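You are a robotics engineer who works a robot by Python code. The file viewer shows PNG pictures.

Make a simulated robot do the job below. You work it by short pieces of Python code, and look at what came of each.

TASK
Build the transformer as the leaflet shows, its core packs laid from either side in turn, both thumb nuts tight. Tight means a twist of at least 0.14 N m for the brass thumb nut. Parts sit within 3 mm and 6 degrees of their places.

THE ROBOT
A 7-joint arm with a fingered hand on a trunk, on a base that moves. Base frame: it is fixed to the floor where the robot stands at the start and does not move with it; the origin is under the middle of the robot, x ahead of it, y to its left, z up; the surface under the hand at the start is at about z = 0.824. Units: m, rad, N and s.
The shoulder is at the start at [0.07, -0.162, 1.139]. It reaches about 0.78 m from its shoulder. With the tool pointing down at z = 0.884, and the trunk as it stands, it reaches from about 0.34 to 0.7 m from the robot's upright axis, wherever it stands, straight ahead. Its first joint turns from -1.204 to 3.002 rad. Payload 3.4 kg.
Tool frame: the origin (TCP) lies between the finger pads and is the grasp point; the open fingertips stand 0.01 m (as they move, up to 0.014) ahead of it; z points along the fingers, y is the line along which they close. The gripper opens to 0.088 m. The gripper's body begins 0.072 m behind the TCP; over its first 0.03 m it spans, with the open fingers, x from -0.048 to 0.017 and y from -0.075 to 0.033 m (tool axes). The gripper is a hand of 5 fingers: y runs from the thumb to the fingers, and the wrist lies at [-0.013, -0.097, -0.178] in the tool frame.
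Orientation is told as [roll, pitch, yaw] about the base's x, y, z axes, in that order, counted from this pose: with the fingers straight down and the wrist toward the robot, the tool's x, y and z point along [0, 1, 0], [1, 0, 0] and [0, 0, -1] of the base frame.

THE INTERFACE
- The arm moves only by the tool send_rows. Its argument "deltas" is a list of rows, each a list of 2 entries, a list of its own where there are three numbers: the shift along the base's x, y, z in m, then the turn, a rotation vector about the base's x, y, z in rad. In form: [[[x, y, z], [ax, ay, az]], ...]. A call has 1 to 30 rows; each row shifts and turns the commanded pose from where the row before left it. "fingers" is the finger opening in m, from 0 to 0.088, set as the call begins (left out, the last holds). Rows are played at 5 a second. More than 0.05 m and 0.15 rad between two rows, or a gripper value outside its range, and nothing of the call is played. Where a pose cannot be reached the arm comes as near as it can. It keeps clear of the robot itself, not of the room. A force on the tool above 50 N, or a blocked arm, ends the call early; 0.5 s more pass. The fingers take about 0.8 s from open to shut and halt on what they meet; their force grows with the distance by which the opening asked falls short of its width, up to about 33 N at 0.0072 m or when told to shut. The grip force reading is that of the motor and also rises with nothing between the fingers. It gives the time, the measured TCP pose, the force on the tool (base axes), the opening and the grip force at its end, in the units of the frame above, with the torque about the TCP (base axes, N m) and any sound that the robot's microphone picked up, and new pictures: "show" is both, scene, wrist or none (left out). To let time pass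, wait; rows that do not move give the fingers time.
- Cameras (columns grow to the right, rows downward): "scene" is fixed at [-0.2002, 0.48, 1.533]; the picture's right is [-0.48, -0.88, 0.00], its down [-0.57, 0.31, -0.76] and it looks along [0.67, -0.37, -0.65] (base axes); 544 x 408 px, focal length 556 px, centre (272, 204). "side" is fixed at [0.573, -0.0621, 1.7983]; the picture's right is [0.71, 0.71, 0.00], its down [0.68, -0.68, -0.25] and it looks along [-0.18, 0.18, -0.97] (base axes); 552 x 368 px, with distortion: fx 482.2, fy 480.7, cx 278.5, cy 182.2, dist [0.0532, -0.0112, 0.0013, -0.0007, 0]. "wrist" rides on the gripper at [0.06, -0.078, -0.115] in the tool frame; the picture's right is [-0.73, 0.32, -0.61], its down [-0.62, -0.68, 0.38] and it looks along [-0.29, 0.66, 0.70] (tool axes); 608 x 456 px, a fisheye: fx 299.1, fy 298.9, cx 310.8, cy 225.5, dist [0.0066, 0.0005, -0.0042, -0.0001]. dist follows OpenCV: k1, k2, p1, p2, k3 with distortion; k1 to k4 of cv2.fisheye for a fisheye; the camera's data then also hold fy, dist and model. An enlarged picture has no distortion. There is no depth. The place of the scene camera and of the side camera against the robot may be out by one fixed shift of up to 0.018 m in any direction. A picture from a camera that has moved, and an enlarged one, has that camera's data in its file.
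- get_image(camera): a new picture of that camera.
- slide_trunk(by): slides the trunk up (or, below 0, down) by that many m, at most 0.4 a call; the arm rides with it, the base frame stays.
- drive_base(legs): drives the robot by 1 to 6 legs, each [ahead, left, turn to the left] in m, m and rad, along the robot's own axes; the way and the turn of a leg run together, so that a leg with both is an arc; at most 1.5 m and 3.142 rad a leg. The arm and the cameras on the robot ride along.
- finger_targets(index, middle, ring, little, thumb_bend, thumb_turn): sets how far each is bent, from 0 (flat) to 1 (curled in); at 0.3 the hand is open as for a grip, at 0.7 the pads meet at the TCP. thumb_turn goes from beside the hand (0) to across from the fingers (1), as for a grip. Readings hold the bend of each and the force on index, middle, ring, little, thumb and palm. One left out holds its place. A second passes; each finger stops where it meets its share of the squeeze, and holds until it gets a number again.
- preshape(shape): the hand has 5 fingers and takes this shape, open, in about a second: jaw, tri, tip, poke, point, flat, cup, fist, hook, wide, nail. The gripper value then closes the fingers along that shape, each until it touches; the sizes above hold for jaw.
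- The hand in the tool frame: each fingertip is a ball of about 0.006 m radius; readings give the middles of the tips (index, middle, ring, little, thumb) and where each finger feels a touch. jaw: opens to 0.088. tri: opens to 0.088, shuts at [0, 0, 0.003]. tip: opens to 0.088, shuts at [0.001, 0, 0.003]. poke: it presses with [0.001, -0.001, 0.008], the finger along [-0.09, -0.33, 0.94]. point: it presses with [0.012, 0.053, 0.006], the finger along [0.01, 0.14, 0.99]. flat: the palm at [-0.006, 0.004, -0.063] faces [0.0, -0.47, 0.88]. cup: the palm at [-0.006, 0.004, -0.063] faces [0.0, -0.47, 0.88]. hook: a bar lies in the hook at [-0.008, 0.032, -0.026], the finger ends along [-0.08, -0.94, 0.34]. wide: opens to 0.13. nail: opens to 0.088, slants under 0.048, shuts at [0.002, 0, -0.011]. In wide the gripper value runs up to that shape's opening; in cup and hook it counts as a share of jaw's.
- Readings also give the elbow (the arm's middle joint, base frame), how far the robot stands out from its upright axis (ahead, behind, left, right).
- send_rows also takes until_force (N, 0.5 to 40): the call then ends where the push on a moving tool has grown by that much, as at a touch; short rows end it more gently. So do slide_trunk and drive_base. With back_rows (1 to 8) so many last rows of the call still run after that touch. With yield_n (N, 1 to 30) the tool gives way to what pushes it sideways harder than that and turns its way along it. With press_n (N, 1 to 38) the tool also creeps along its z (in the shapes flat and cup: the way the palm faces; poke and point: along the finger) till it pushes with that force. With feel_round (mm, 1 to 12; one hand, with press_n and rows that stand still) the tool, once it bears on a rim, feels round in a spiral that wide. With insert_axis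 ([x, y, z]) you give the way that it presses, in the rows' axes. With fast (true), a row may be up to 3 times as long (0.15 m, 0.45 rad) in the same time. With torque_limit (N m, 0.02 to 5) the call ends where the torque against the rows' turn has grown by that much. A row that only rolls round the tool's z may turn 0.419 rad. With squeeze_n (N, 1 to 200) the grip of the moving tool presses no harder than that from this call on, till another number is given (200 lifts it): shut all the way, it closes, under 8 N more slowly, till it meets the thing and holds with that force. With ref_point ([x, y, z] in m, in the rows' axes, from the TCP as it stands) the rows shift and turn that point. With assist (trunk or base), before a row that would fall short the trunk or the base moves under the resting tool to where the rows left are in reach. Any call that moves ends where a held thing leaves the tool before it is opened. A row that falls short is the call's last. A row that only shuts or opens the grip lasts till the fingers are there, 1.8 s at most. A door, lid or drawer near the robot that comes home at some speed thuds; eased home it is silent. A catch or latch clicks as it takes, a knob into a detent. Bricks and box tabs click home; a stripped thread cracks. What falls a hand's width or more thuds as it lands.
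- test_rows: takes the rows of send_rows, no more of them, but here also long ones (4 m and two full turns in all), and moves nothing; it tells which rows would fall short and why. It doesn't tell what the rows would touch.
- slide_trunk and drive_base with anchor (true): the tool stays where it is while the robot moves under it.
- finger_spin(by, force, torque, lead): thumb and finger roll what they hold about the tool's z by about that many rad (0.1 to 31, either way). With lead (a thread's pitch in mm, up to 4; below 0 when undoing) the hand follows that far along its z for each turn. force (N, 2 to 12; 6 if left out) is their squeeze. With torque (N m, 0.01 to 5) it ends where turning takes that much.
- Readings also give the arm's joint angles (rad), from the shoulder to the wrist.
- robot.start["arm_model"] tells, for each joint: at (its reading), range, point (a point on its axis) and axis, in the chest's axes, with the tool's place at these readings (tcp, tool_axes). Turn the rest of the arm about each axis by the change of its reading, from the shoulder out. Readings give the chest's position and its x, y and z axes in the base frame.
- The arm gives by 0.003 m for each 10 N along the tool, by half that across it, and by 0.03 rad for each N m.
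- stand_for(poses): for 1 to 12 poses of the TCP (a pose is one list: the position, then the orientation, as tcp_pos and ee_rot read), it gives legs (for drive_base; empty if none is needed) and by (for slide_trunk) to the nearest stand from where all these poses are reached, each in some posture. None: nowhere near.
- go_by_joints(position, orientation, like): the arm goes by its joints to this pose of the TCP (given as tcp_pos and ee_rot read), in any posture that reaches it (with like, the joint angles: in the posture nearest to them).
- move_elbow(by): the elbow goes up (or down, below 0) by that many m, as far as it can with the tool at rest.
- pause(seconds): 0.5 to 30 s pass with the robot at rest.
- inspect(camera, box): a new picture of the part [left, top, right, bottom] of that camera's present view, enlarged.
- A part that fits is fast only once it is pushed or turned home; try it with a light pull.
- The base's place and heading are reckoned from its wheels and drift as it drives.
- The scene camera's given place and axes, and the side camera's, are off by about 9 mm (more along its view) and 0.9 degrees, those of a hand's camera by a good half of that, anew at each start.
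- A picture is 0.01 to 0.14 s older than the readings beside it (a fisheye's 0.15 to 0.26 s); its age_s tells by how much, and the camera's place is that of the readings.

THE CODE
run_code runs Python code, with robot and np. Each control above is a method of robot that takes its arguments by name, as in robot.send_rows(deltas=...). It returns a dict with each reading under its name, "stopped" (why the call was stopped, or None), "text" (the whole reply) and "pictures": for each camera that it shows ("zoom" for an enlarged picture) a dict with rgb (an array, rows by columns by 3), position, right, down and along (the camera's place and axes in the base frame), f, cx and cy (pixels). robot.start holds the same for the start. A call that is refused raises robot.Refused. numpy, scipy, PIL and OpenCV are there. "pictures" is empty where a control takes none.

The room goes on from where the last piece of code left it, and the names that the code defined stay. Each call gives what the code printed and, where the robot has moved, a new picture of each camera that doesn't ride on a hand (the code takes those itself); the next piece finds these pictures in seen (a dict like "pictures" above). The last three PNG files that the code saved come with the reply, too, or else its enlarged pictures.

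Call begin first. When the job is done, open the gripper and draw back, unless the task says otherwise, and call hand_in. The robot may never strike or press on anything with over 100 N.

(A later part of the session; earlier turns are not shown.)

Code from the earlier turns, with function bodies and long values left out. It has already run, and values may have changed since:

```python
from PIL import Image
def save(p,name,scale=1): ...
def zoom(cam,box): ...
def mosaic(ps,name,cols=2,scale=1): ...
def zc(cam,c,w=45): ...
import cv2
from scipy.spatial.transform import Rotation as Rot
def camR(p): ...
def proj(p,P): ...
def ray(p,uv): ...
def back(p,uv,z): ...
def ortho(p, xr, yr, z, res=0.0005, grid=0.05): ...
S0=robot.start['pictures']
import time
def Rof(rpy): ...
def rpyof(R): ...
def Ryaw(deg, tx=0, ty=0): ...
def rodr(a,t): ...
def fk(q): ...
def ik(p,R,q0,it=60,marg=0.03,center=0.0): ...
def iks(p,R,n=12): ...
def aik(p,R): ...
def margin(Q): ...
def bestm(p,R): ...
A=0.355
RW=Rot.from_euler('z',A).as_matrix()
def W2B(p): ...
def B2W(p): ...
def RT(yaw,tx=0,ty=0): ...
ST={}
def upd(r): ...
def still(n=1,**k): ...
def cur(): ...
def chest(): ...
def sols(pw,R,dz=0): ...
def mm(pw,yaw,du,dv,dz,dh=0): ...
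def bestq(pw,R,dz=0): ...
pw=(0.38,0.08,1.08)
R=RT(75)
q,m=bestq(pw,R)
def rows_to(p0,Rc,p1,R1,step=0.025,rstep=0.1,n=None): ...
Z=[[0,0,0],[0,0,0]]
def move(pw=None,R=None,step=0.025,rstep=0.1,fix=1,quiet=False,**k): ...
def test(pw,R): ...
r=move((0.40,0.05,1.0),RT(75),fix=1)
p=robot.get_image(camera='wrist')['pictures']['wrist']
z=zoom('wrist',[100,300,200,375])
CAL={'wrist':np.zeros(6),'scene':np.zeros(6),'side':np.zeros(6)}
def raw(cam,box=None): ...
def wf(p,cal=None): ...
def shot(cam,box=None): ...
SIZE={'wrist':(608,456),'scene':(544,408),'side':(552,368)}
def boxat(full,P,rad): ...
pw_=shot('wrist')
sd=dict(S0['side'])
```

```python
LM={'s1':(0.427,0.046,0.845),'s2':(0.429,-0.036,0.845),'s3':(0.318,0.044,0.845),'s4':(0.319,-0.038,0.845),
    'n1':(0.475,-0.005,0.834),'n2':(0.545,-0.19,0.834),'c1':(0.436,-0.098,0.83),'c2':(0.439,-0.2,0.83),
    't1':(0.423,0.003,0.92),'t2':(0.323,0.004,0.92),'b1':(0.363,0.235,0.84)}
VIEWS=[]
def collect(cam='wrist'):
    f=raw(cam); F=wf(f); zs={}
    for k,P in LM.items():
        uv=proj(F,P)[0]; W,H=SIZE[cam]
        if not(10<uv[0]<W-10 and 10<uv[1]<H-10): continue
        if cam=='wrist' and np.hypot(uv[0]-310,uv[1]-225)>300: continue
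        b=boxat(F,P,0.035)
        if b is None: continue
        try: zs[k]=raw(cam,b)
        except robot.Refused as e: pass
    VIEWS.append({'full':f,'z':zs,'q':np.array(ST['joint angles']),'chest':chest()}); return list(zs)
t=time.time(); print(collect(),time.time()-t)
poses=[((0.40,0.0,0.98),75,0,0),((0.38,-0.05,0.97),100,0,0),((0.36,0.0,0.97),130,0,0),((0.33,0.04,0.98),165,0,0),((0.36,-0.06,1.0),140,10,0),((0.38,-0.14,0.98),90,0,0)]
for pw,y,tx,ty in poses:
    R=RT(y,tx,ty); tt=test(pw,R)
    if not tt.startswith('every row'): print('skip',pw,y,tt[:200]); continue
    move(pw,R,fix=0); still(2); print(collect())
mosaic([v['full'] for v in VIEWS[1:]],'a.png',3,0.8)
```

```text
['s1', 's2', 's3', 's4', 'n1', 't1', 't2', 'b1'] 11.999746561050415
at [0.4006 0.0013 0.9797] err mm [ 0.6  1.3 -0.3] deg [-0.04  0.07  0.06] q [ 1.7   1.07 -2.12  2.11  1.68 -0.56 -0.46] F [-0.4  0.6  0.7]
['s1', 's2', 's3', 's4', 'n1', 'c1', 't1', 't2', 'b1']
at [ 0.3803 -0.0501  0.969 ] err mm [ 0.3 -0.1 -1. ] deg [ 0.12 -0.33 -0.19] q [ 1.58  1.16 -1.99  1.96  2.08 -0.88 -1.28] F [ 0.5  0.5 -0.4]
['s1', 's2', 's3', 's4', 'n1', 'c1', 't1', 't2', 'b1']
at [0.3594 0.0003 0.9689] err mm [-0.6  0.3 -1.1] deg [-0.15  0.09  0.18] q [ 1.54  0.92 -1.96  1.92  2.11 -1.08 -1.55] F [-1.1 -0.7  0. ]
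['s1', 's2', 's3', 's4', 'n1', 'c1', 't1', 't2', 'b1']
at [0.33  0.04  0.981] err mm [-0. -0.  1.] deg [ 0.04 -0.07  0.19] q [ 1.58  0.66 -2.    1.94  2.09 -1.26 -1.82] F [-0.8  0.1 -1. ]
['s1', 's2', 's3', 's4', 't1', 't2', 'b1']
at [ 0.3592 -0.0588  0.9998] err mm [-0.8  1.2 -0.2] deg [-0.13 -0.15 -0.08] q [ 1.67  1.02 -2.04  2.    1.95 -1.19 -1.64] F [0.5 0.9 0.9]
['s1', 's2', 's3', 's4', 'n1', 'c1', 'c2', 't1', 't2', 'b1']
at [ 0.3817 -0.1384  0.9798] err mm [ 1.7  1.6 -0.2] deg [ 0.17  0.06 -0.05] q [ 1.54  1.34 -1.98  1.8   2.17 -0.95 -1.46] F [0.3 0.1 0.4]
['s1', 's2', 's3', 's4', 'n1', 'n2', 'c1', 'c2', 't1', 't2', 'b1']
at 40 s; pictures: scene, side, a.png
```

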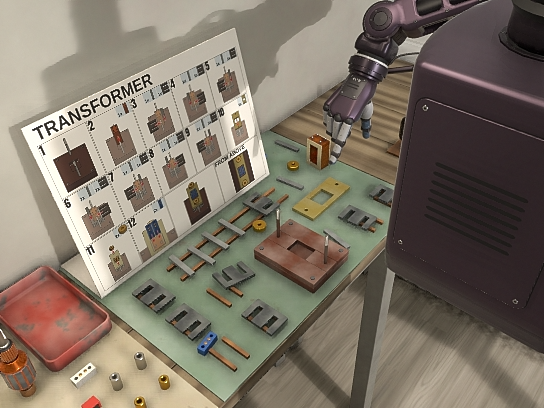

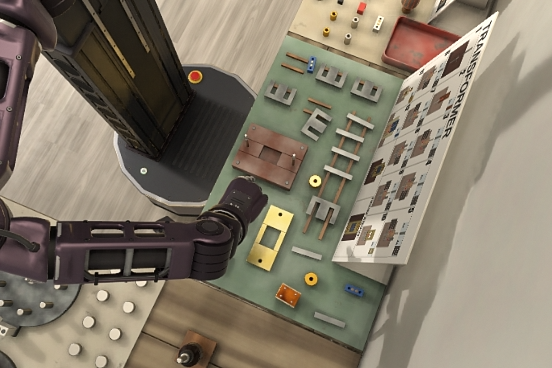

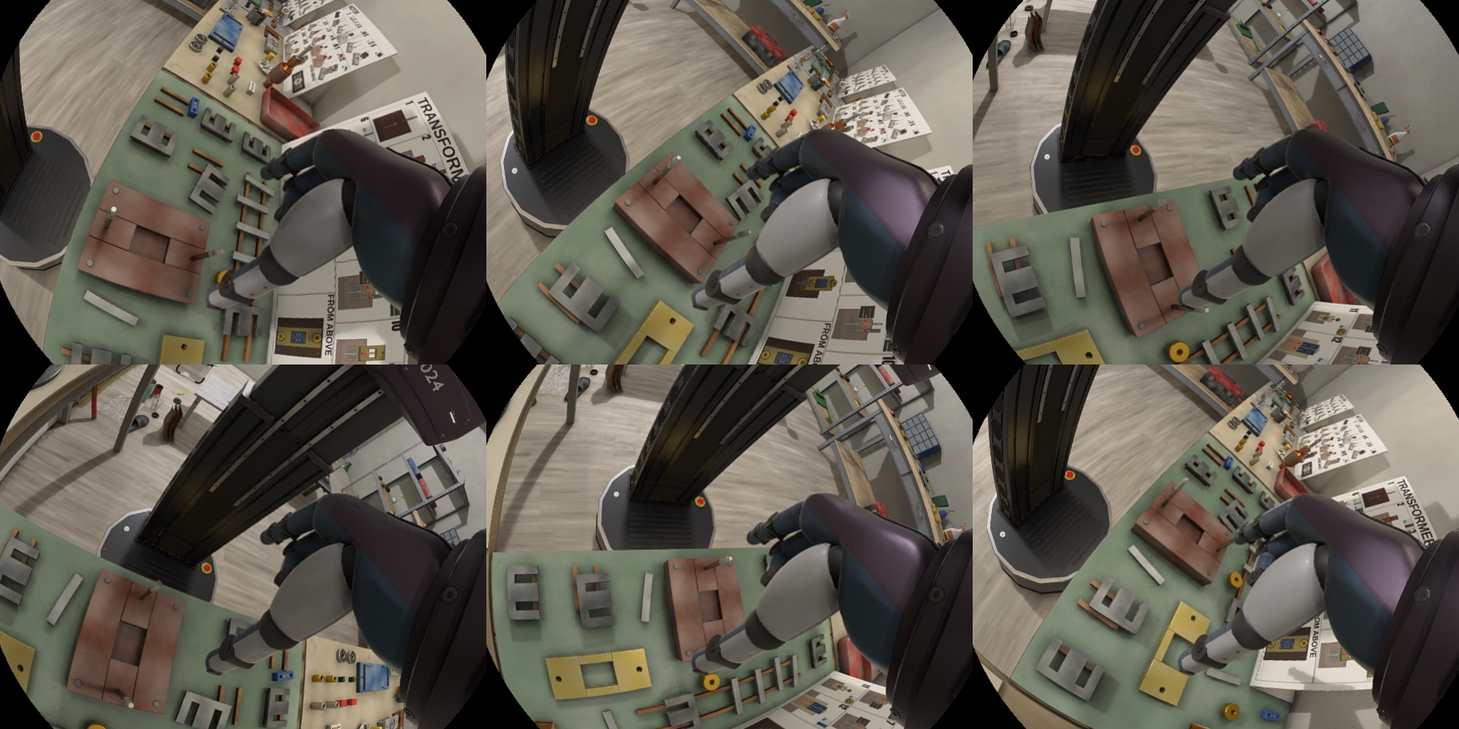

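```python
print(ST['chest position'])
print(collect('scene')); print(collect('side'))
poses=[((0.46,-0.17,0.98),50,0,0),((0.45,-0.08,0.98),30,0,0),((0.44,-0.06,0.97),0,0,0),((0.42,-0.12,0.97),0,0,0),((0.46,0.0,1.0),10,-10,15),((0.45,0.1,0.97),20,0,0),((0.43,-0.03,0.97),40,10,-20)]
for pw,y,tx,ty in poses:
    R=RT(y,tx,ty); tt=test(pw,R)
    if not tt.startswith('every row'): print('skip',pw,y,tt[:300]); continue
    move(pw,R,fix=0); still(2); print(collect(),ST['chest position'])
mosaic([v['full'] for v in VIEWS[9:]],'a.png',3,0.8)
```

```text
[-0.0381, 0.13, 1.2812]
['s1', 's2', 's3', 's4', 'n1', 'n2', 'c1', 'c2', 't1', 't2', 'b1']
['s1', 's2', 's3', 's4', 'n1', 'n2', 'c1', 'c2', 't1', 't2', 'b1']
at [ 0.4588 -0.1719  0.9789] err mm [-1.2 -1.9 -1.1] deg [ 0.14  0.26 -0.04] q [ 1.57  1.33 -1.98  1.73  1.99 -0.63 -0.78] F [-0.8 -0.4  0.1]
['s1', 's2', 's3', 's4', 'n1', 'n2', 'c1', 'c2', 't1', 't2', 'b1'] [-0.0383, 0.1292, 1.2711]
at [ 0.45   -0.0779  0.9806] err mm [-0.   2.1  0.6] deg [-0.01 -0.33 -0.15] q [ 1.56  1.24 -1.98  2.12  0.95 -0.65  0.63] F [0.5 0.  0.2]
['s1', 's2', 's3', 's4', 'n1', 'n2', 'c1', 'c2', 't1', 't2'] [-0.0391, 0.1296, 1.2652]
at [ 0.4416 -0.0611  0.9702] err mm [ 1.6 -1.1  0.2] deg [ 0.17  0.34 -0.23] q [ 1.4   1.12 -1.87  2.27  0.55 -1.12  1.46] F [ 0.7 -0.1  0.7]
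['s1', 's2', 's4', 'n1', 'n2', 'c1', 'c2', 't1'] [-0.039, 0.1295, 1.267]
at [ 0.4175 -0.1201  0.9691] err mm [-2.5 -0.1 -0.9] deg [-0.06 -0.11 -0.17] q [ 1.43  1.36 -1.88  2.31  0.58 -0.99  1.29] F [ 0.9 -0.5  0.3]
['s1', 's2', 's4', 'n1', 'n2', 'c1', 'c2', 't1'] [-0.0379, 0.1286, 1.2574]
at [0.4624 0.0003 0.9991] err mm [ 2.4  0.3 -0.9] deg [-0.1   0.07  0.16] q [ 1.4   1.14 -1.8   2.28  0.46 -0.82  1.53] F [-0.4 -0.1 -0.2]
['s1', 's2', 'n1', 'n2', 'c1', 't1'] [-0.0402, 0.1301, 1.254]
at [0.4482 0.1005 0.9704] err mm [-1.8  0.5  0.4] deg [-0.07  0.03 -0.18] q [ 1.48  0.66 -1.86  2.2   0.64 -1.18  1.44] F [-0.1 -0.5  0. ]
['s1', 's2', 'n1', 'n2', 't1', 'b1'] [-0.0398, 0.1304, 1.2495]
at [ 0.4294 -0.029   0.9702] err mm [-0.6  1.   0.2] deg [-0.03  0.42  0.08] q [ 1.74  0.93 -2.14  2.32  0.72 -1.1   0.88] F [-0.   0.8  0.3]
['s1', 's2', 's3', 's4', 'n1', 'n2', 'c1', 'c2', 't1', 't2'] [-0.0384, 0.1298, 1.2411]
at 55 s; pictures: scene, side, a.png
```

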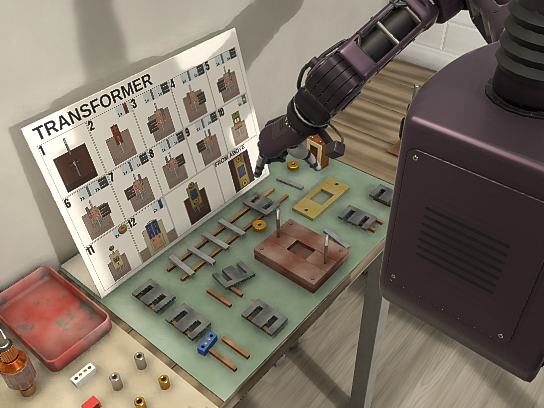

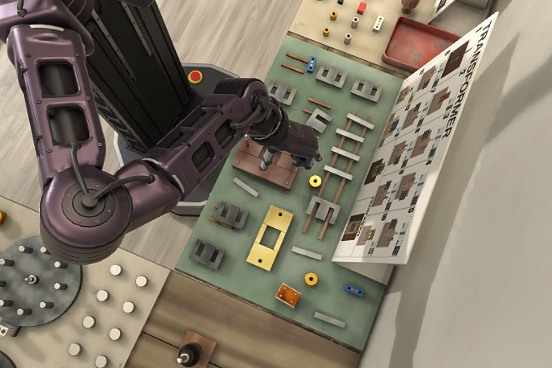

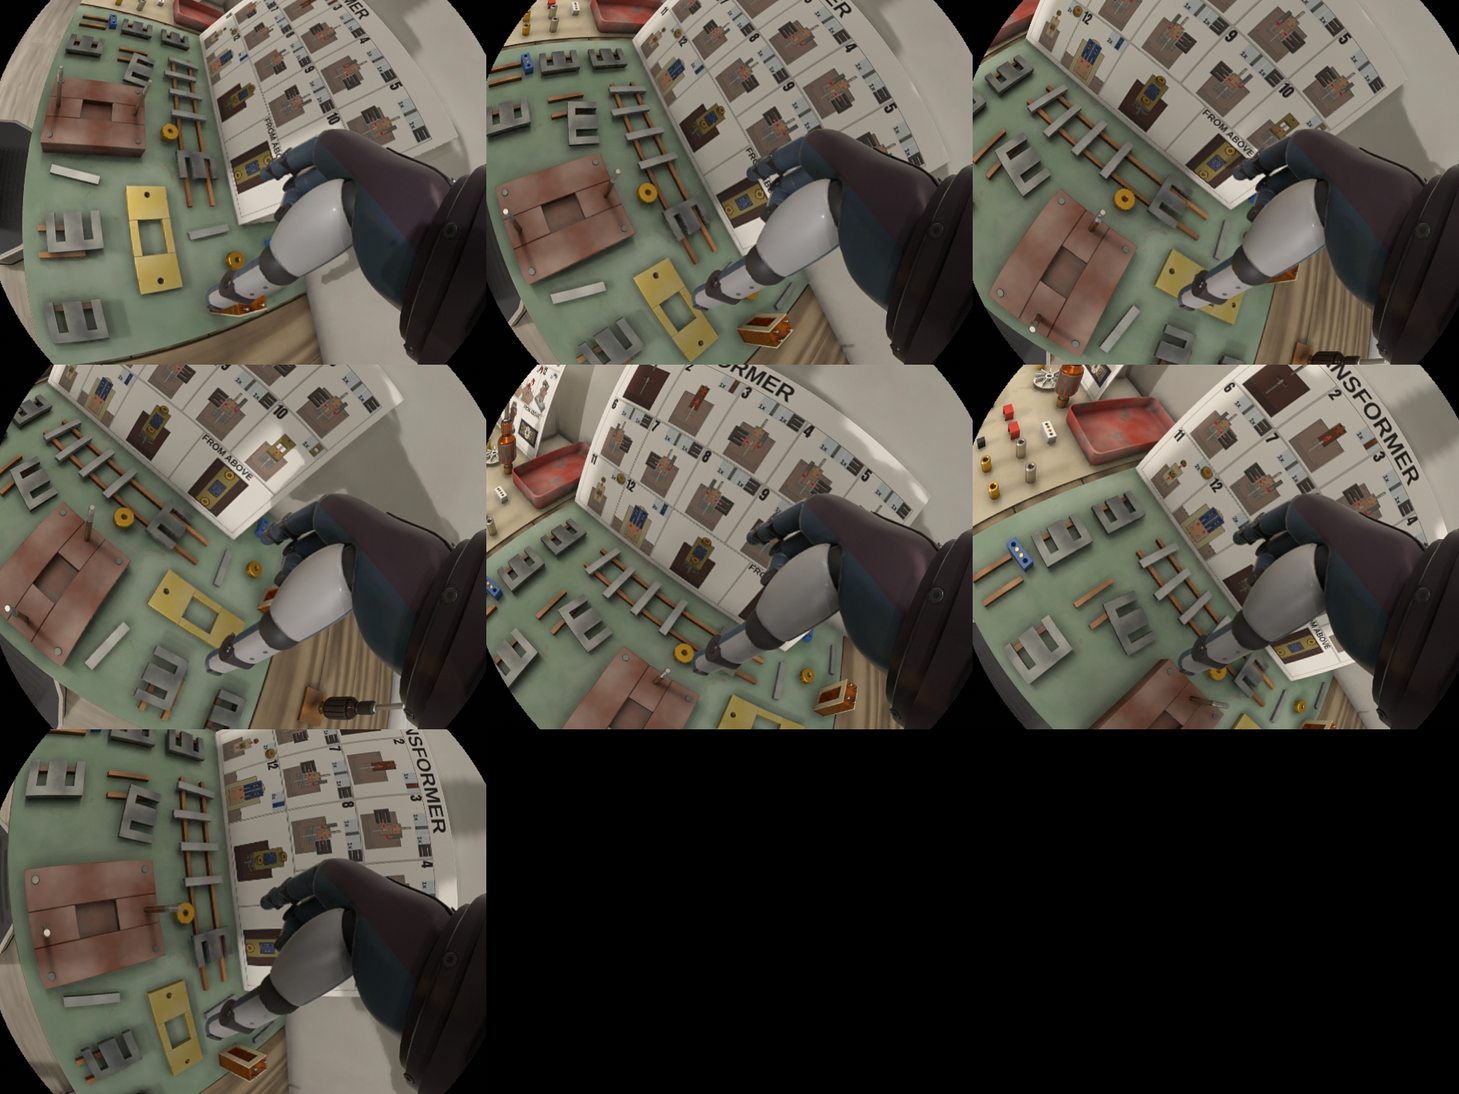

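```python
from scipy import ndimage as ndi
from scipy.optimize import least_squares, minimize
def patch(p,C,half,res,z=None):
    n=int(round(half/res)); s=np.arange(n,-n-1,-1)*res
    X,Y=np.meshgrid(C[0]+s,C[1]+s,indexing='ij')
    uv=proj(p,np.c_[X.ravel(),Y.ravel(),np.full(X.size,C[2] if z is None else z)]).astype(np.float32).reshape(X.shape+(2,))
    return cv2.remap(p['rgb'],uv[...,0],uv[...,1],cv2.INTER_LINEAR,borderMode=cv2.BORDER_REPLICATE),n
def findcirc(p,C,radii,half=0.022,res=0.0002,search=None):
    im,n=patch(p,C,half,res); f=cv2.GaussianBlur(im.astype(np.float32),(0,0),1.2)
    gx=cv2.Sobel(f,cv2.CV_32F,1,0)/8; gy=cv2.Sobel(f,cv2.CV_32F,0,1)/8
    best=None; th=np.linspace(0,2*np.pi,48,endpoint=False)
    H=im.shape[0]
    rad=[np.sqrt(np.linalg.norm(gx*np.cos(t)+gy*np.sin(t),axis=2)) for t in th]
    for r in radii:
        acc=np.zeros((H,H),np.float32)
        for t,g in zip(th,rad):
            M=np.float32([[1,0,-r/res*np.cos(t)],[0,1,-r/res*np.sin(t)]]); acc+=cv2.warpAffine(g,M,(H,H))
        if search:
            yy,xx=np.mgrid[:H,:H]; acc[np.hypot(yy-n,xx-n)>search/res]=0
        i,j=np.unravel_index(acc.argmax(),acc.shape)
        if best is None or acc[i,j]>best[0]:
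            di=dj=0
            if 0<i<H-1 and 0<j<H-1:
                di=0.5*(acc[i-1,j]-acc[i+1,j])/(acc[i-1,j]-2*acc[i,j]+acc[i+1,j]); dj=0.5*(acc[i,j-1]-acc[i,j+1])/(acc[i,j-1]-2*acc[i,j]+acc[i,j+1])
            best=(acc[i,j],i+di,j+dj,r)
    s,i,j,r=best; P=np.array([C[0]+(n-i)*res,C[1]+(n-j)*res,C[2]])
    im=im.copy()
    for t in th[::4]: cv2.circle(im,(int(round(j+r/res*np.cos(t))),int(round(i+r/res*np.sin(t)))),1,(0,255,0),-1)
    return P,r,s/48,im
RAD={'s':[0.0038,0.004,0.0042],'n':[0.0032,0.0035,0.0038],'c':[0.0035,0.0038,0.004],'t':[0.002,0.0022,0.0024]}
keys=['s1','s2','s3','s4','n1','n2','c1','c2','t1','t2']
def detect_all(half=0.022,search=None,res=0.0002):
    D={}; ims=[]
    for vi,v in enumerate(VIEWS):
        for k in keys:
            if k in v['z']:
                p=wf(v['z'][k]); P,r,s,im=findcirc(p,LM[k],RAD[k[0]],half,res,search)
                D[vi,k]=(proj(p,P)[0],s,r); im=cv2.resize(im,(110,110),interpolation=cv2.INTER_AREA); cv2.putText(im,f'{vi}{k} {s:.1f}',(2,11),0,0.4,(255,255,255),1)
            else: im=np.zeros((110,110,3),np.uint8)
            ims.append(im)
    mosaic(ims,'a.png',len(keys)); return D
D=detect_all()
```

```text
at 55 s; pictures: a.png
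```

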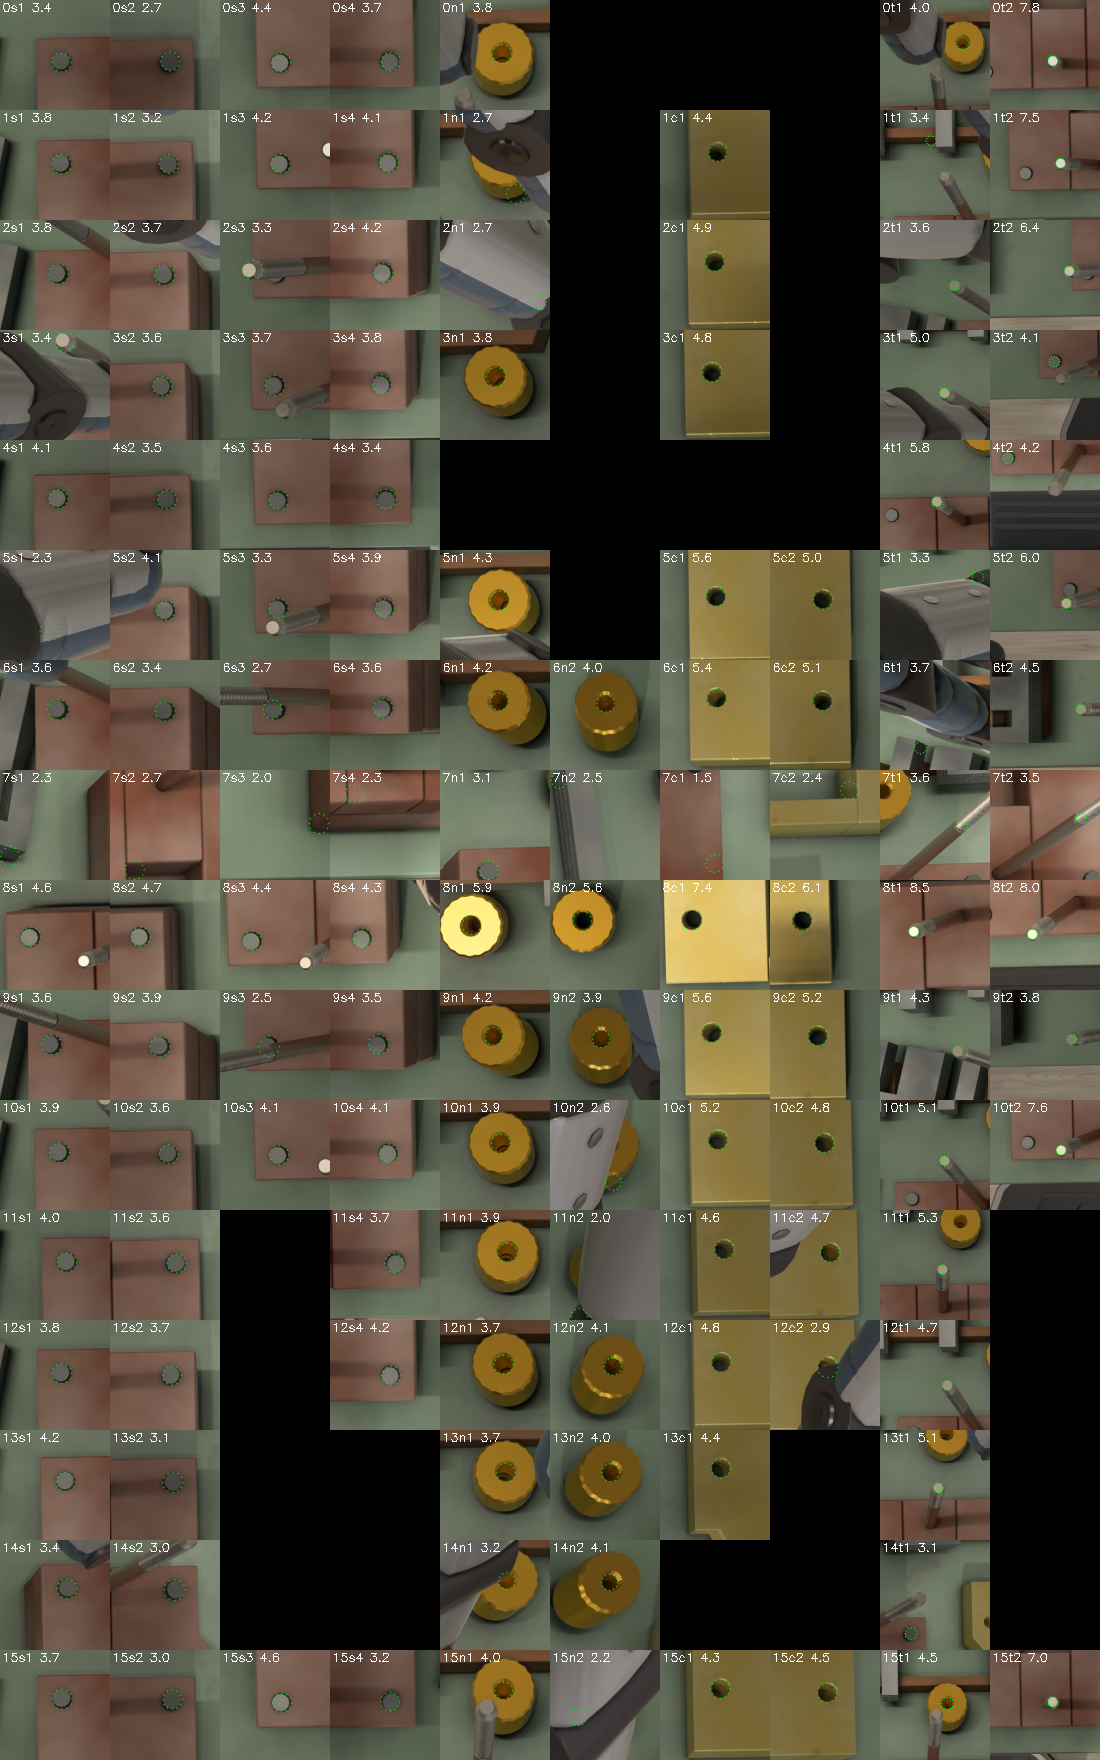

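```python
BAD={(0,'t1'),(1,'t1'),(1,'n1'),(2,'s3'),(2,'n1'),(3,'s1'),(3,'t2'),(4,'t2'),(5,'s1'),(5,'t1'),(6,'t1'),(6,'s3'),(9,'s3'),(10,'n2'),(11,'n2'),(12,'c2'),(14,'n1'),(14,'t1'),(15,'n2'),(15,'t1'),(5,'s3')}
def perturb(p,d,about):
    q=dict(p); dR=cv2.Rodrigues(np.array(d[3:6]))[0]; q['position']=about+dR@(p['position']-about)+d[:3]
    for k in('right','down','along'): q[k]=dR@p[k]
    return q
def BA(D,use,sp=0.0007,sr=0.002,pr=True):
    obs=[(vi,k,D[vi,k][0]) for (vi,k) in D if (vi,k) not in BAD and vi in use]
    wv_=[vi for vi in use if VIEWS[vi]['full']['cam']=='wrist']
    x0=np.r_[CAL['wrist'],CAL['scene'],CAL['side'],np.array([LM[k] for k in keys]).ravel(),np.zeros(6*len(wv_))]
    nl=18+3*len(keys)
    def res(x,full=False):
        cal={'wrist':x[:6],'scene':x[6:12],'side':x[12:18]}; L=dict(zip(keys,x[18:nl].reshape(-1,3))); dv=dict(zip(wv_,x[nl:].reshape(-1,6)))
        out=[]
        for vi,k,uv in obs:
            p=wf(VIEWS[vi]['z'][k],cal)
            if vi in dv: p=perturb(p,dv[vi],B2W(p['tp']))
            d=ray(p,uv)[0]; w=L[k]-p['position']; out.append(np.cross(d,w)/0.00015)
        if full: return np.array(out)*0.15
        return np.r_[np.ravel(out),(x[nl:].reshape(-1,6)/np.r_[[sp]*3,[sr]*3]).ravel(),x[:18]/np.tile([0.01]*3+[0.02]*3,3)]
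    s=least_squares(res,x0,x_scale=0.001,loss='soft_l1',f_scale=2,max_nfev=30); x=s.x
    CAL['wrist'],CAL['scene'],CAL['side']=x[:6],x[6:12],x[12:18]
    for k,P in zip(keys,x[18:nl].reshape(-1,3)): LM[k]=P
    e=np.linalg.norm(res(x,True),axis=1)
    if pr:
        print('rms mm',np.sqrt((e**2).mean()),[(o[0],o[1],round(v,2)) for o,v in zip(obs,e) if v>0.45])
        for c in CAL: print(c,(CAL[c][:3]*1000).round(2),np.degrees(CAL[c][3:]).round(2))
        for k in keys: print(k,LM[k])
        cov=np.linalg.inv(s.jac.T@s.jac); print('sd',np.sqrt(np.diag(cov))[:6]*1000,np.sqrt(np.diag(cov))[18:21]*1000)
        for vi,d in zip(wv_,x[nl:].reshape(-1,6)): print(vi,(d[:3]*1000).round(2),np.degrees(d[3:]).round(2))
    return x
x=BA(D,[i for i in range(len(VIEWS)) if i!=7])
```

```text
rms mm 0.1300584701229362 []
wrist [ 3.14 -1.63  0.04] [-0.14 -0.5   0.1 ]
scene [ 0. -0. -0.] [-0.  0. -0.]
side [ -3.27  -8.38 -15.36] [-0.04 -0.09 -0.53]
s1 [0.4258 0.0424 0.8484]
s2 [ 0.4272 -0.038   0.8488]
s3 [0.3177 0.0404 0.8489]
s4 [ 0.319  -0.0396  0.8482]
n1 [ 0.4771 -0.0083  0.8373]
n2 [ 0.5457 -0.1907  0.8381]
c1 [ 0.44   -0.0992  0.8324]
c2 [ 0.4417 -0.1994  0.8325]
t1 [0.4226 0.0024 0.9112]
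t2 [0.3223 0.0009 0.9109]
sd [0.4165 0.3782 1.4529 1.0587 1.1383 2.7754] [0.4203 0.4052 1.6042]
0 [ 2.85  0.08 -0.65] [ 0.16 -0.32 -0.06]
1 [0.16 0.77 0.48] [-0.01 -0.02 -0.03]
2 [-0.46 -0.03  0.78] [-0.01 -0.03  0.04]
3 [-0.43 -0.84  0.75] [-0.03  0.07  0.01]
4 [-0.02 -0.08 -0.17] [0.03 0.02 0.01]
5 [ 0.7   0.34 -0.02] [-0.03  0.01  0.06]
6 [-1.55  0.9   0.29] [-0.07  0.03  0.14]
9 [ 0.63 -1.76  1.04] [-0.04 -0.02  0.05]
10 [ 0.18 -0.39 -0.3 ] [ 0.    0.02 -0.07]
11 [-0.23  0.67 -0.56] [ 0.08  0.01 -0.02]
12 [ 0.86  0.05 -0.34] [ 0.02 -0.03  0.04]
13 [-0.54  0.22 -0.12] [ 0.07  0.01 -0.08]
14 [-1.22 -0.26 -0.22] [-0.01  0.07 -0.07]
15 [ 0.05 -0.14 -0.66] [-0.06  0.01 -0.03]
at 55 s; pictures: none, as the robot has not moved
```

```python
CAL['scene']=np.array([-0.04,0.04,0,0,0,0.])
LM['b1']=np.array([0.363,0.235,0.842])
collect('scene'); VIEWS[7]=VIEWS.pop()
RAD={'s':[0.0036,0.0038,0.004],'n':[0.0032,0.0035,0.0038],'c':[0.0035,0.0038,0.004],'t':[0.002,0.0022,0.0024]}
ims=[]
for k in keys:
    p=wf(VIEWS[7]['z'][k]); P,r,s,im=findcirc(p,LM[k],RAD[k[0]],0.022,0.0002,0.012); D[7,k]=(proj(p,P)[0],s,r); ims.append(im)
mosaic(ims,'a.png',5)
```

```text
at 55 s; pictures: a.png
```

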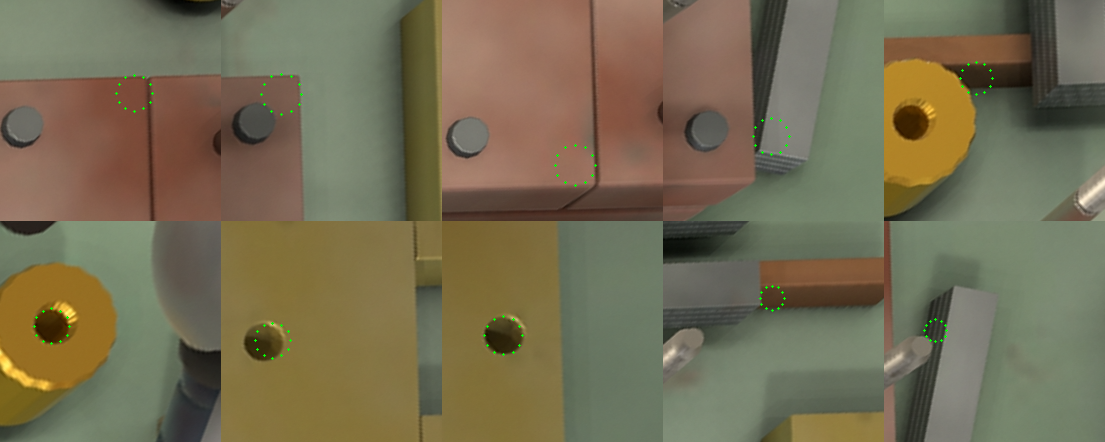

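```python
CAL['scene'][:3]+=W2B([0.003,-0.015,0])
def redetect(vis,search=0.006):
    ims=[]
    for vi in vis:
        for k in keys:
            if k not in VIEWS[vi]['z']: continue
            p=wf(VIEWS[vi]['z'][k]); P,r,s,im=findcirc(p,LM[k],RAD[k[0]],0.012,0.0001,search); D[vi,k]=(proj(p,P)[0],s,r); ims.append(im)
    return ims
ims=redetect([7]); x=BA(D,list(range(1,len(VIEWS))),pr=False)
ims=redetect([7,8],0.002); mosaic(ims,'a.png',5)
x=BA(D,list(range(1,len(VIEWS))),sp=0.0007,sr=0.0012)
```

```text
rms mm 0.14435565189212496 [(11, 's4', np.float64(0.51)), (15, 's4', np.float64(0.48))]
wrist [ 3.   -1.38 -0.06] [-0.1  -0.45  0.16]
scene [-19.52   9.87 -13.45] [ 0.91 -0.34 -0.27]
side [ -4.34  -4.87 -15.25] [-0.26 -0.15 -0.56]
s1 [0.426  0.0423 0.8486]
s2 [ 0.4273 -0.0381  0.849 ]
s3 [0.3179 0.0407 0.8484]
s4 [ 0.3192 -0.0396  0.8488]
n1 [ 0.4772 -0.0084  0.8374]
n2 [ 0.5457 -0.1908  0.8379]
c1 [ 0.4401 -0.0992  0.8323]
c2 [ 0.4416 -0.1993  0.8324]
t1 [0.4228 0.0023 0.9113]
t2 [0.3226 0.0009 0.9112]
sd [0.4011 0.3661 1.4363 0.8287 0.9446 2.4605] [0.3919 0.4093 1.6002]
1 [0.4  0.75 0.45] [ 0.01 -0.01 -0.01]
2 [-0.29  0.07  0.76] [ 0.01 -0.03  0.02]
3 [-0.32 -0.79  0.65] [-0.01  0.03  0.  ]
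4 [ 0.19 -0.   -0.19] [ 0.02  0.01 -0.01]
5 [ 0.77  0.48 -0.09] [-0.   -0.    0.03]
6 [-1.62  1.03  0.32] [-0.03  0.01  0.09]
9 [ 0.56 -1.76  0.99] [-0.03 -0.03  0.03]
10 [ 0.26 -0.42 -0.41] [-0.    0.   -0.06]
11 [-0.11  0.67 -0.67] [ 0.05  0.   -0.02]
12 [ 0.96  0.1  -0.43] [-0.   -0.03  0.04]
13 [-0.33  0.16 -0.21] [ 0.03 -0.   -0.08]
14 [-1.03 -0.49 -0.18] [ 0.01  0.03 -0.04]
15 [ 0.18 -0.29 -0.68] [-0.02  0.01 -0.01]
at 55 s; pictures: a.png
```

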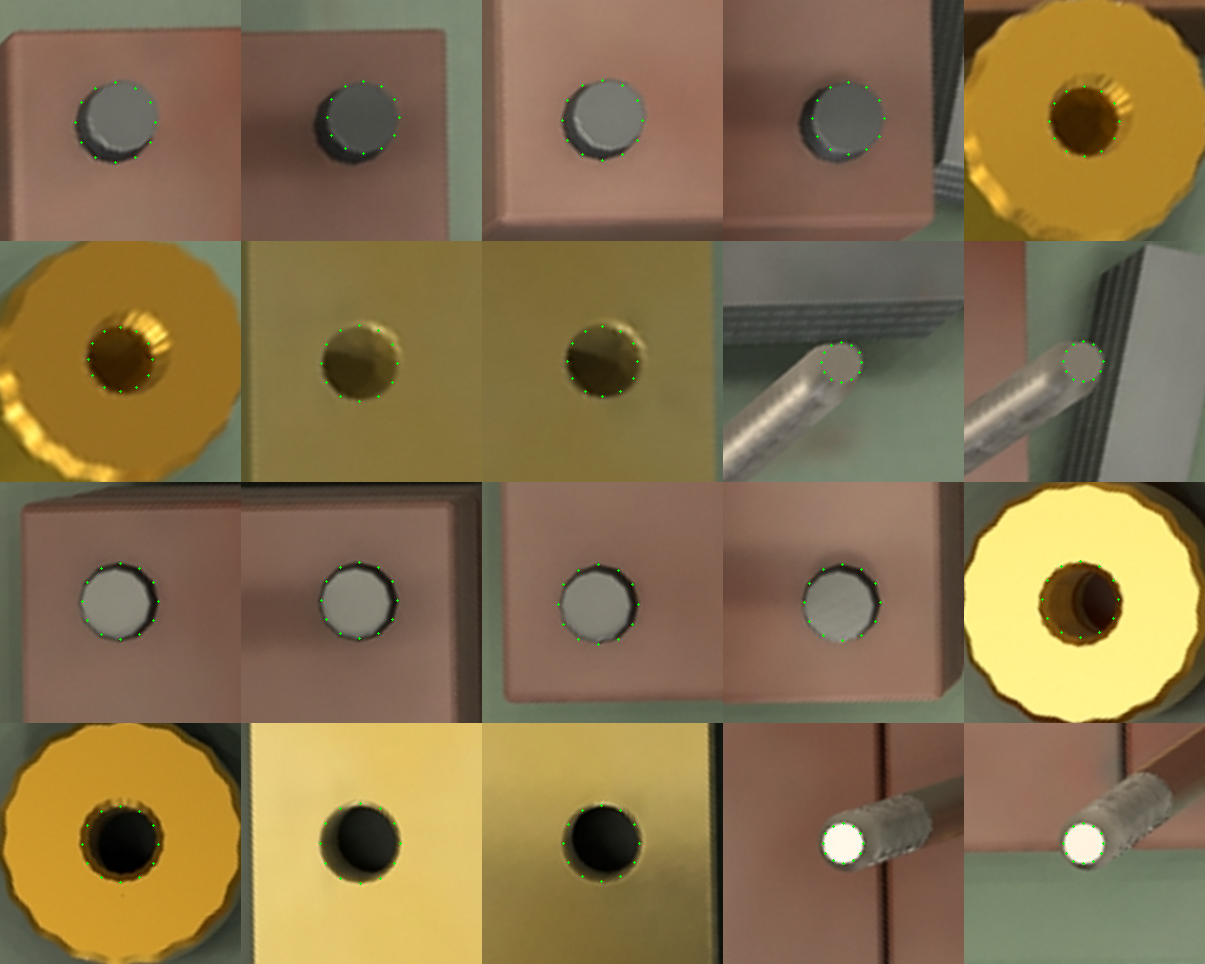

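```python
dA=np.mean([np.arctan2(*(LM[a]-LM[b])[[1,0]]) for a,b in [('s1','s3'),('s2','s4'),('t1','t2')]]+[np.arctan2(*(LM[a]-LM[b])[[1,0]])-np.pi/2 for a,b in [('s1','s2'),('s3','s4')]]); print(np.degrees(dA))
LMB={k:W2B(v) for k,v in LM.items()}
A+=dA; RW=Rot.from_euler('z',A).as_matrix()
LM={k:B2W(v) for k,v in LMB.items()}
C0=np.mean([LM[k] for k in('s1','s2','s3','s4')],0); print(C0,LM['t1'],LM['t2'])
move((0.38,0.12,1.08),RT(75),fix=0)
FULL={c:shot(c) for c in('scene','side')}
def look(cam,P,rad):
    F=shot(cam) if cam=='wrist' else FULL[cam]
    return shot(cam,boxat(F,P,rad))
def gridpatch(p,C,half,res,grid=0.01,z=None):
    im,n=patch(p,C,half,res,z); im=np.ascontiguousarray(im)
    for a in np.arange(np.ceil((C[0]-half)/grid),np.floor((C[0]+half)/grid)+1)*grid:
        i=int(round(n-(a-C[0])/res)); cv2.putText(im,f'{a*1000:.0f}',(1,i+4),0,0.38,(255,0,0),1)
        for b in np.arange(np.ceil((C[1]-half)/grid),np.floor((C[1]+half)/grid)+1)*grid:
            j=int(round(n-(b-C[1])/res)); cv2.drawMarker(im,(j,i),(255,0,0),cv2.MARKER_CROSS,4,1)
    for b in np.arange(np.ceil((C[1]-half)/grid),np.floor((C[1]+half)/grid)+1)*grid:
        j=int(round(n-(b-C[1])/res)); cv2.putText(im,f'{b*1000:.0f}',(j-12,10),0,0.38,(255,0,0),1)
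    return im
items=[((0.520,-0.240,0.88),0.04),((0.34,-0.235,0.838),0.04),((0.372,-0.003,0.848),0.04),((0.44,-0.155,0.832),0.04)]
ims=[]
for P,rad in items:
    for cam in('side','scene'):
        ims.append(gridpatch(look(cam,P,rad*1.3),P,rad,0.00015))
mosaic(ims[:4],'a.png');mosaic(ims[4:],'b.png')
```

```text
0.8593548653523273
[ 0.3726 -0.0043  0.8487] [ 0.4227 -0.004   0.9113] [ 0.3225 -0.004   0.9112]
at [0.3808 0.1182 1.0798] err mm [ 0.8 -1.8 -0.2] deg [ 0.33 -0.32  0.17] q [ 1.96  0.75 -1.98  2.28  1.57 -0.64  0.19] F [ 0.3  0.4 -0.4]
at 57 s; pictures: scene, side, a.png, b.png
```

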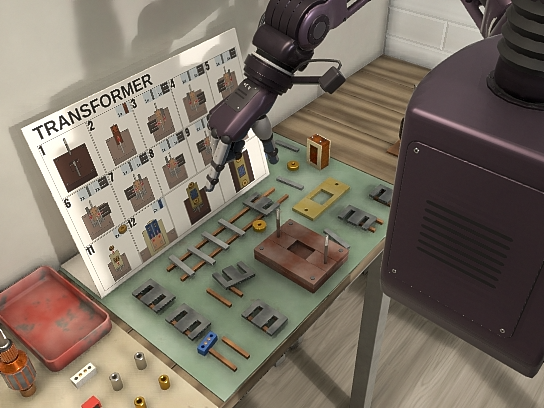

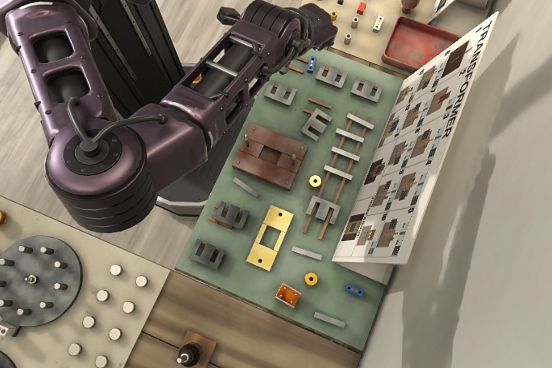

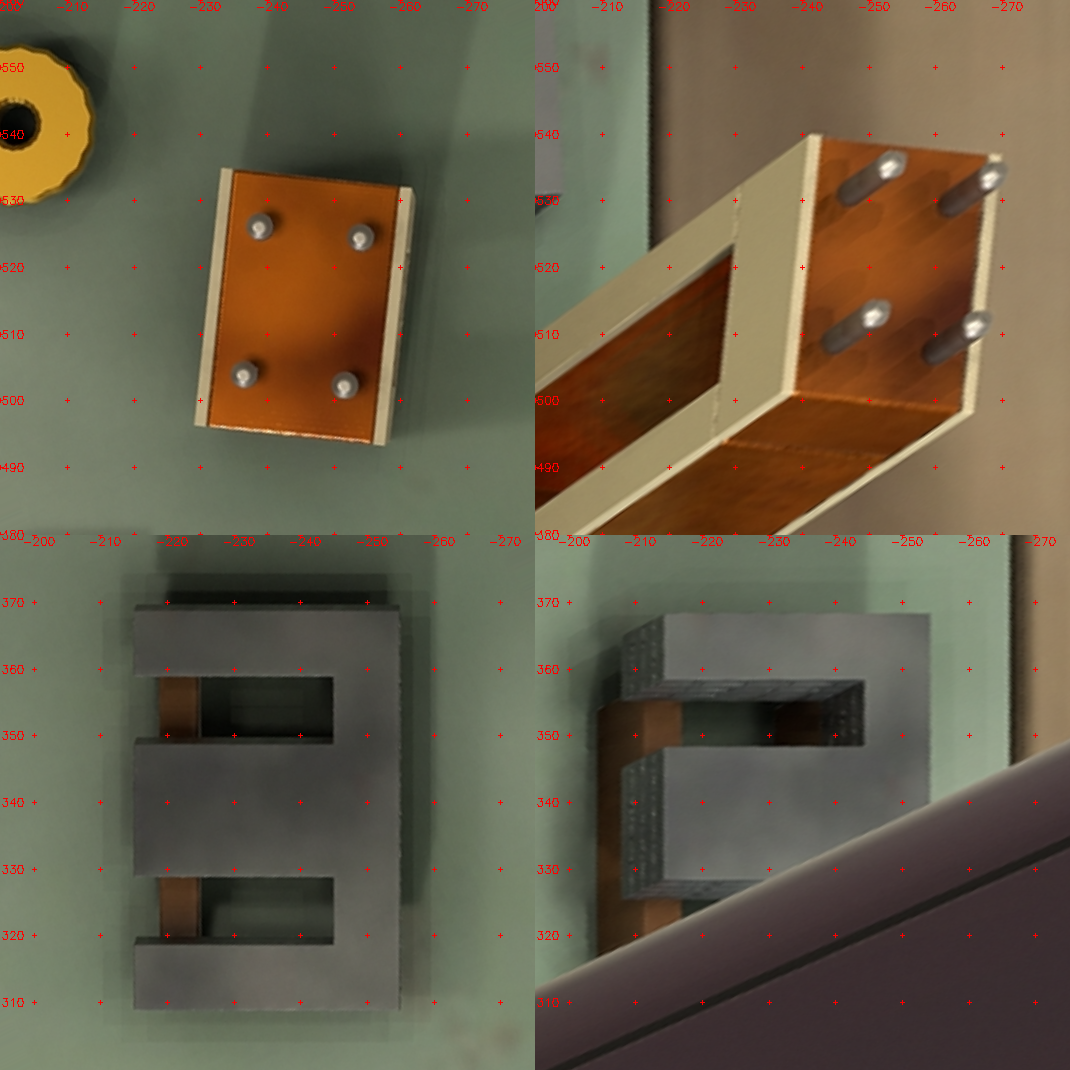

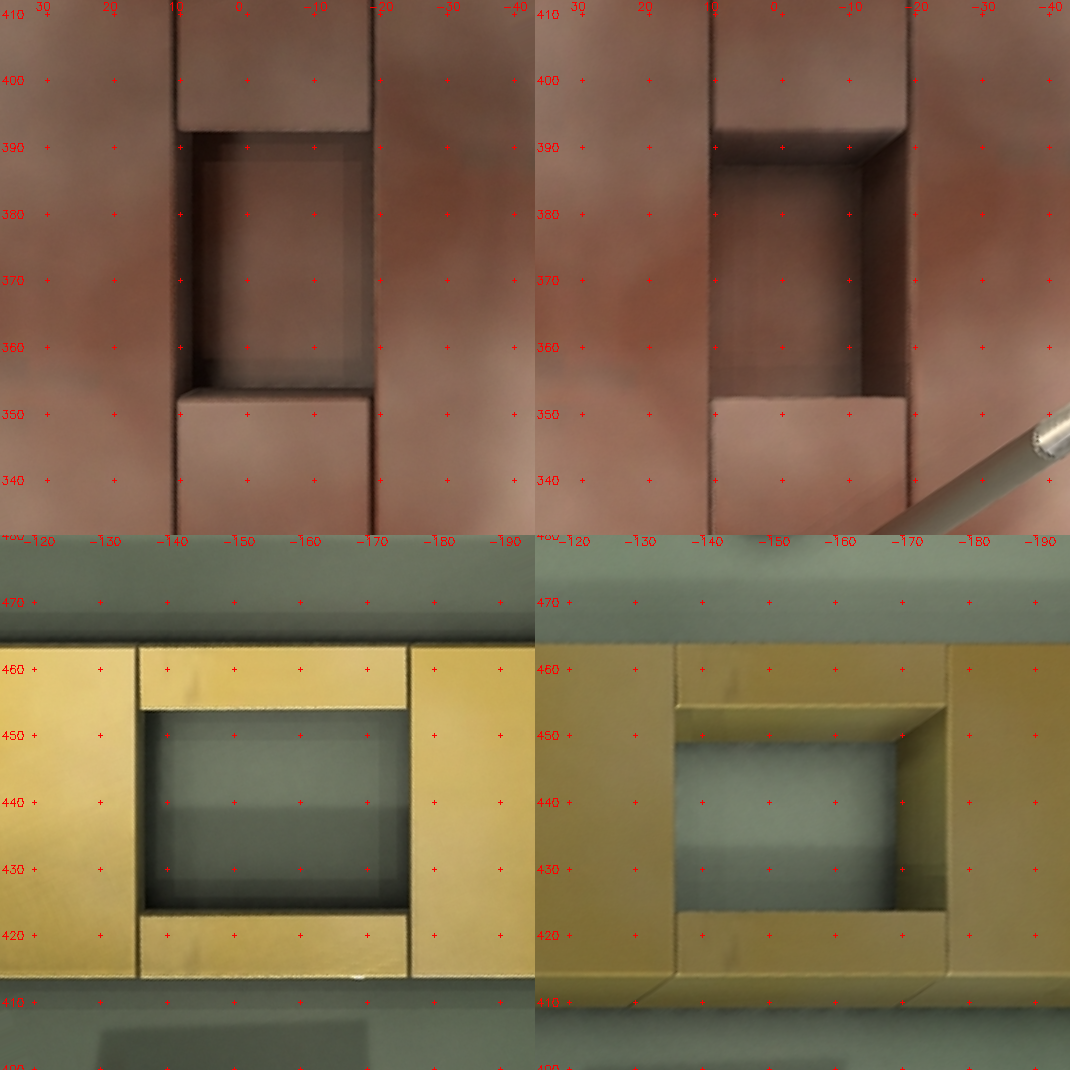

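```python
def prism(poly,z0,z1):
    e=[]; n=len(poly)
    for i in range(n):
        a,b=poly[i],poly[(i+1)%n]
        e+=[((a[0],a[1],z1),(b[0],b[1],z1),1.0),((a[0],a[1],z0),(b[0],b[1],z0),0.6),((a[0],a[1],z0),(a[0],a[1],z1),0.6)]
    return e
def rect(a,b): return [(-a,-b),(a,-b),(a,b),(-a,b)]
mm_=1e-3
def mk(edges,boxes,ds=0.001):
    P=[];T=[];Wt=[]
    for a,b,w in edges:
        a=np.array(a,float)*mm_;b=np.array(b,float)*mm_;L=np.linalg.norm(b-a); n=max(1,int(L/ds))
        for s in (np.arange(n)+0.5)/n: P.append(a+(b-a)*s);T.append((b-a)/L);Wt.append(w)
    return {'P':np.array(P),'T':np.array(T),'W':np.array(Wt),'boxes':np.array(boxes,float)*mm_}
# origins on the top face.  E: origin at middle of the spine's back edge, legs along +y
def mE(t=6.0):
    poly=[(-30,0),(30,0),(30,40),(20,40),(20,10),(10,10),(10,40),(-10,40),(-10,10),(-20,10),(-20,40),(-30,40)]
    return mk(prism(poly,-t,0),[[(-30,0,-t),(30,10,0)],[(-30,0,-t),(-20,40,0)],[(20,0,-t),(30,40,0)],[(-10,0,-t),(10,40,0)]])
def mI(t=6.0): return mk(prism(rect(30,5),-t,0),[[(-30,-5,-t),(30,5,0)]],0.0005)
def mBox(a,b,h,ds=0.001): return mk(prism(rect(a/2,b/2),-h,0),[[(-a/2,-b/2,-h),(a/2,b/2,0)]],ds)
def mBob(a=38.5,b=28.5,h=61,tw=21.5,t0=8.5,t1=52.5):
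    e=prism(rect(a/2,b/2),-h,0)
    for s in(-1,1):
        c=[(-tw/2,s*b/2,-t0),(tw/2,s*b/2,-t0),(tw/2,s*b/2,-t1),(-tw/2,s*b/2,-t1)]
        e+=[(c[i],c[(i+1)%4],1.0) for i in range(4)]
    return mk(e,[[(-a/2,-b/2,-h),(a/2,b/2,0)]])
def poseR(x): return Rot.from_euler('z',x[3]).as_matrix()@Rot.from_euler('xy',x[4:6]).as_matrix()
def hidden(P,C,boxes,R,t):
    Pl=(P-t)@R; d=(C-P)@R; d/=np.linalg.norm(d,axis=1,keepdims=True); h=np.zeros(len(P),bool)
    for lo,hi in boxes:
        t1=(lo+3e-5-Pl)/d; t2=(hi-3e-5-Pl)/d
        tn=np.minimum(t1,t2).max(1); tf=np.maximum(t1,t2).min(1); h|=(tf>np.maximum(tn,0))
    return h
def grads(p,sig):
    key=('g',round(sig,2))
    if key not in p:
        f=cv2.GaussianBlur(np.sqrt(p['rgb'].astype(np.float32)+4)*16,(0,0),sig); p[key]=(cv2.Sobel(f,cv2.CV_32F,1,0)/8*sig,cv2.Sobel(f,cv2.CV_32F,0,1)/8*sig)
    return p[key]
def visible(m,x,p,occ=()):
    R=poseR(x); P=m['P']@R.T+x[:3]; h=hidden(P,p['position'],m['boxes'],R,x[:3])
    for m2,x2 in occ: h|=hidden(P,p['position'],m2['boxes'],poseR(x2),np.array(x2[:3]))
    uv=proj(p,P); H,W=p['rgb'].shape[:2]; ok=~h&(uv[:,0]>2)&(uv[:,1]>2)&(uv[:,0]<W-3)&(uv[:,1]<H-3)
    if 'mask' in p: 
        ii=np.clip(uv[:,1],0,H-1).astype(int); jj=np.clip(uv[:,0],0,W-1).astype(int); ok&=~p['mask'][ii,jj]
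    return ok
def escore(m,x,ps,vis,sigs):
    R=poseR(x); P=m['P']@R.T+x[:3]; T=m['T']@R.T; s=0
    for p,v,sg in zip(ps,vis,sigs):
        if not v.any(): continue
        uv=proj(p,P[v]); d=proj(p,P[v]+T[v]*1e-4)-uv; d/=np.linalg.norm(d,axis=1,keepdims=True)+1e-12
        gx,gy=grads(p,sg); c=[uv[:,1],uv[:,0]]
        g=np.stack([ndi.map_coordinates(gx[...,k],c,order=1)*d[:,1]-ndi.map_coordinates(gy[...,k],c,order=1)*d[:,0] for k in range(3)],1)
        s+=(m['W'][v]*np.log1p(np.linalg.norm(g,axis=1)/1.5)).sum()
    return s/max(1,sum(v.sum() for v in vis))
def fit(m,x0,ps,free=(0,1,2,3),scales=(1.5,0.7,0.3,0.15),occ=(),prior=None):
    x=np.zeros(6); x[:len(x0)]=x0; free=list(free); sc=np.array([1e-3]*3+[0.04]*3); xs=x.copy()
    for s_ in scales:
        vis=[visible(m,x,p,occ) for p in ps]
        sigs=[max(0.8,s_*1e-3*p['f']/np.linalg.norm(x[:3]-p['position'])) for p in ps]; sigs=[round(s,1) for s in sigs]
        def f(d):
            y=x.copy(); y[free]+=d*sc[free]
            return -escore(m,y,ps,vis,sigs)+(0 if prior is None else 0.002*(((y-xs)/prior)**2).sum())
        n=len(free); r=minimize(f,np.zeros(n),method='Nelder-Mead',options={'initial_simplex':np.vstack([np.zeros(n),np.eye(n)*s_]),'xatol':0.02*s_+0.005,'fatol':1e-4})
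        x[free]+=r.x*sc[free]
    return x,-r.fun
def over(p,items,occ=(),step=2):
    im=np.ascontiguousarray(p['rgb'].copy()); cols=[(0,255,0),(255,0,255),(0,255,255),(255,255,0)]
    for k,(m,x) in enumerate(items):
        x=np.r_[x,np.zeros(6-len(x))]; v=visible(m,x,p,occ); uv=proj(p,(m['P']@poseR(x).T+x[:3])[v])
        for a,b in uv[::step]: cv2.circle(im,(int(round(a*16)),int(round(b*16))),12,cols[k%4],-1,cv2.LINE_AA,4)
    return im
def fx(x): return f'u {x[0]*1e3:.1f} v {x[1]*1e3:.1f} z {x[2]*1e3:.1f} yaw {np.degrees(x[3]):.1f} rx {np.degrees(x[4]):.1f} ry {np.degrees(x[5]):.1f}'
P=(0.335,0.14,0.837); ps=[look(c,P,0.042) for c in('side','scene','wrist')]
for t in (5,5.5,6,6.5):
    x,s=fit(mE(t),[0.334,0.119,0.837,0],ps[:2]); print(t,fx(x),s)
mosaic([over(p,[(mE(6),x)]) for p in ps],'a.png',3)
P=(0.514,-0.246,0.857); pb=[look(c,P,0.045) for c in('side','scene')]
xb,s=fit(mBob(),[0.514,-0.2455,0.887,-0.1],pb); print(fx(xb),s)
mosaic([over(p,[(mBob(),xb)]) for p in pb],'b.png',2,1.3)
```

```text
5 u 335.4 v 116.1 z 837.2 yaw -0.1 rx 0.0 ry 0.0 1.8699704857615023
5.5 u 335.4 v 116.1 z 837.3 yaw -0.0 rx 0.0 ry 0.0 1.912837635459497
6 u 335.4 v 116.1 z 837.4 yaw -0.0 rx 0.0 ry 0.0 1.8891155239642015
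6.5 u 335.4 v 116.2 z 837.5 yaw 0.0 rx 0.0 ry 0.0 1.811537393909657
u 513.8 v -245.5 z 886.1 yaw -6.3 rx 0.0 ry 0.0 1.948984580090513
at 57 s; pictures: a.png, b.png
```

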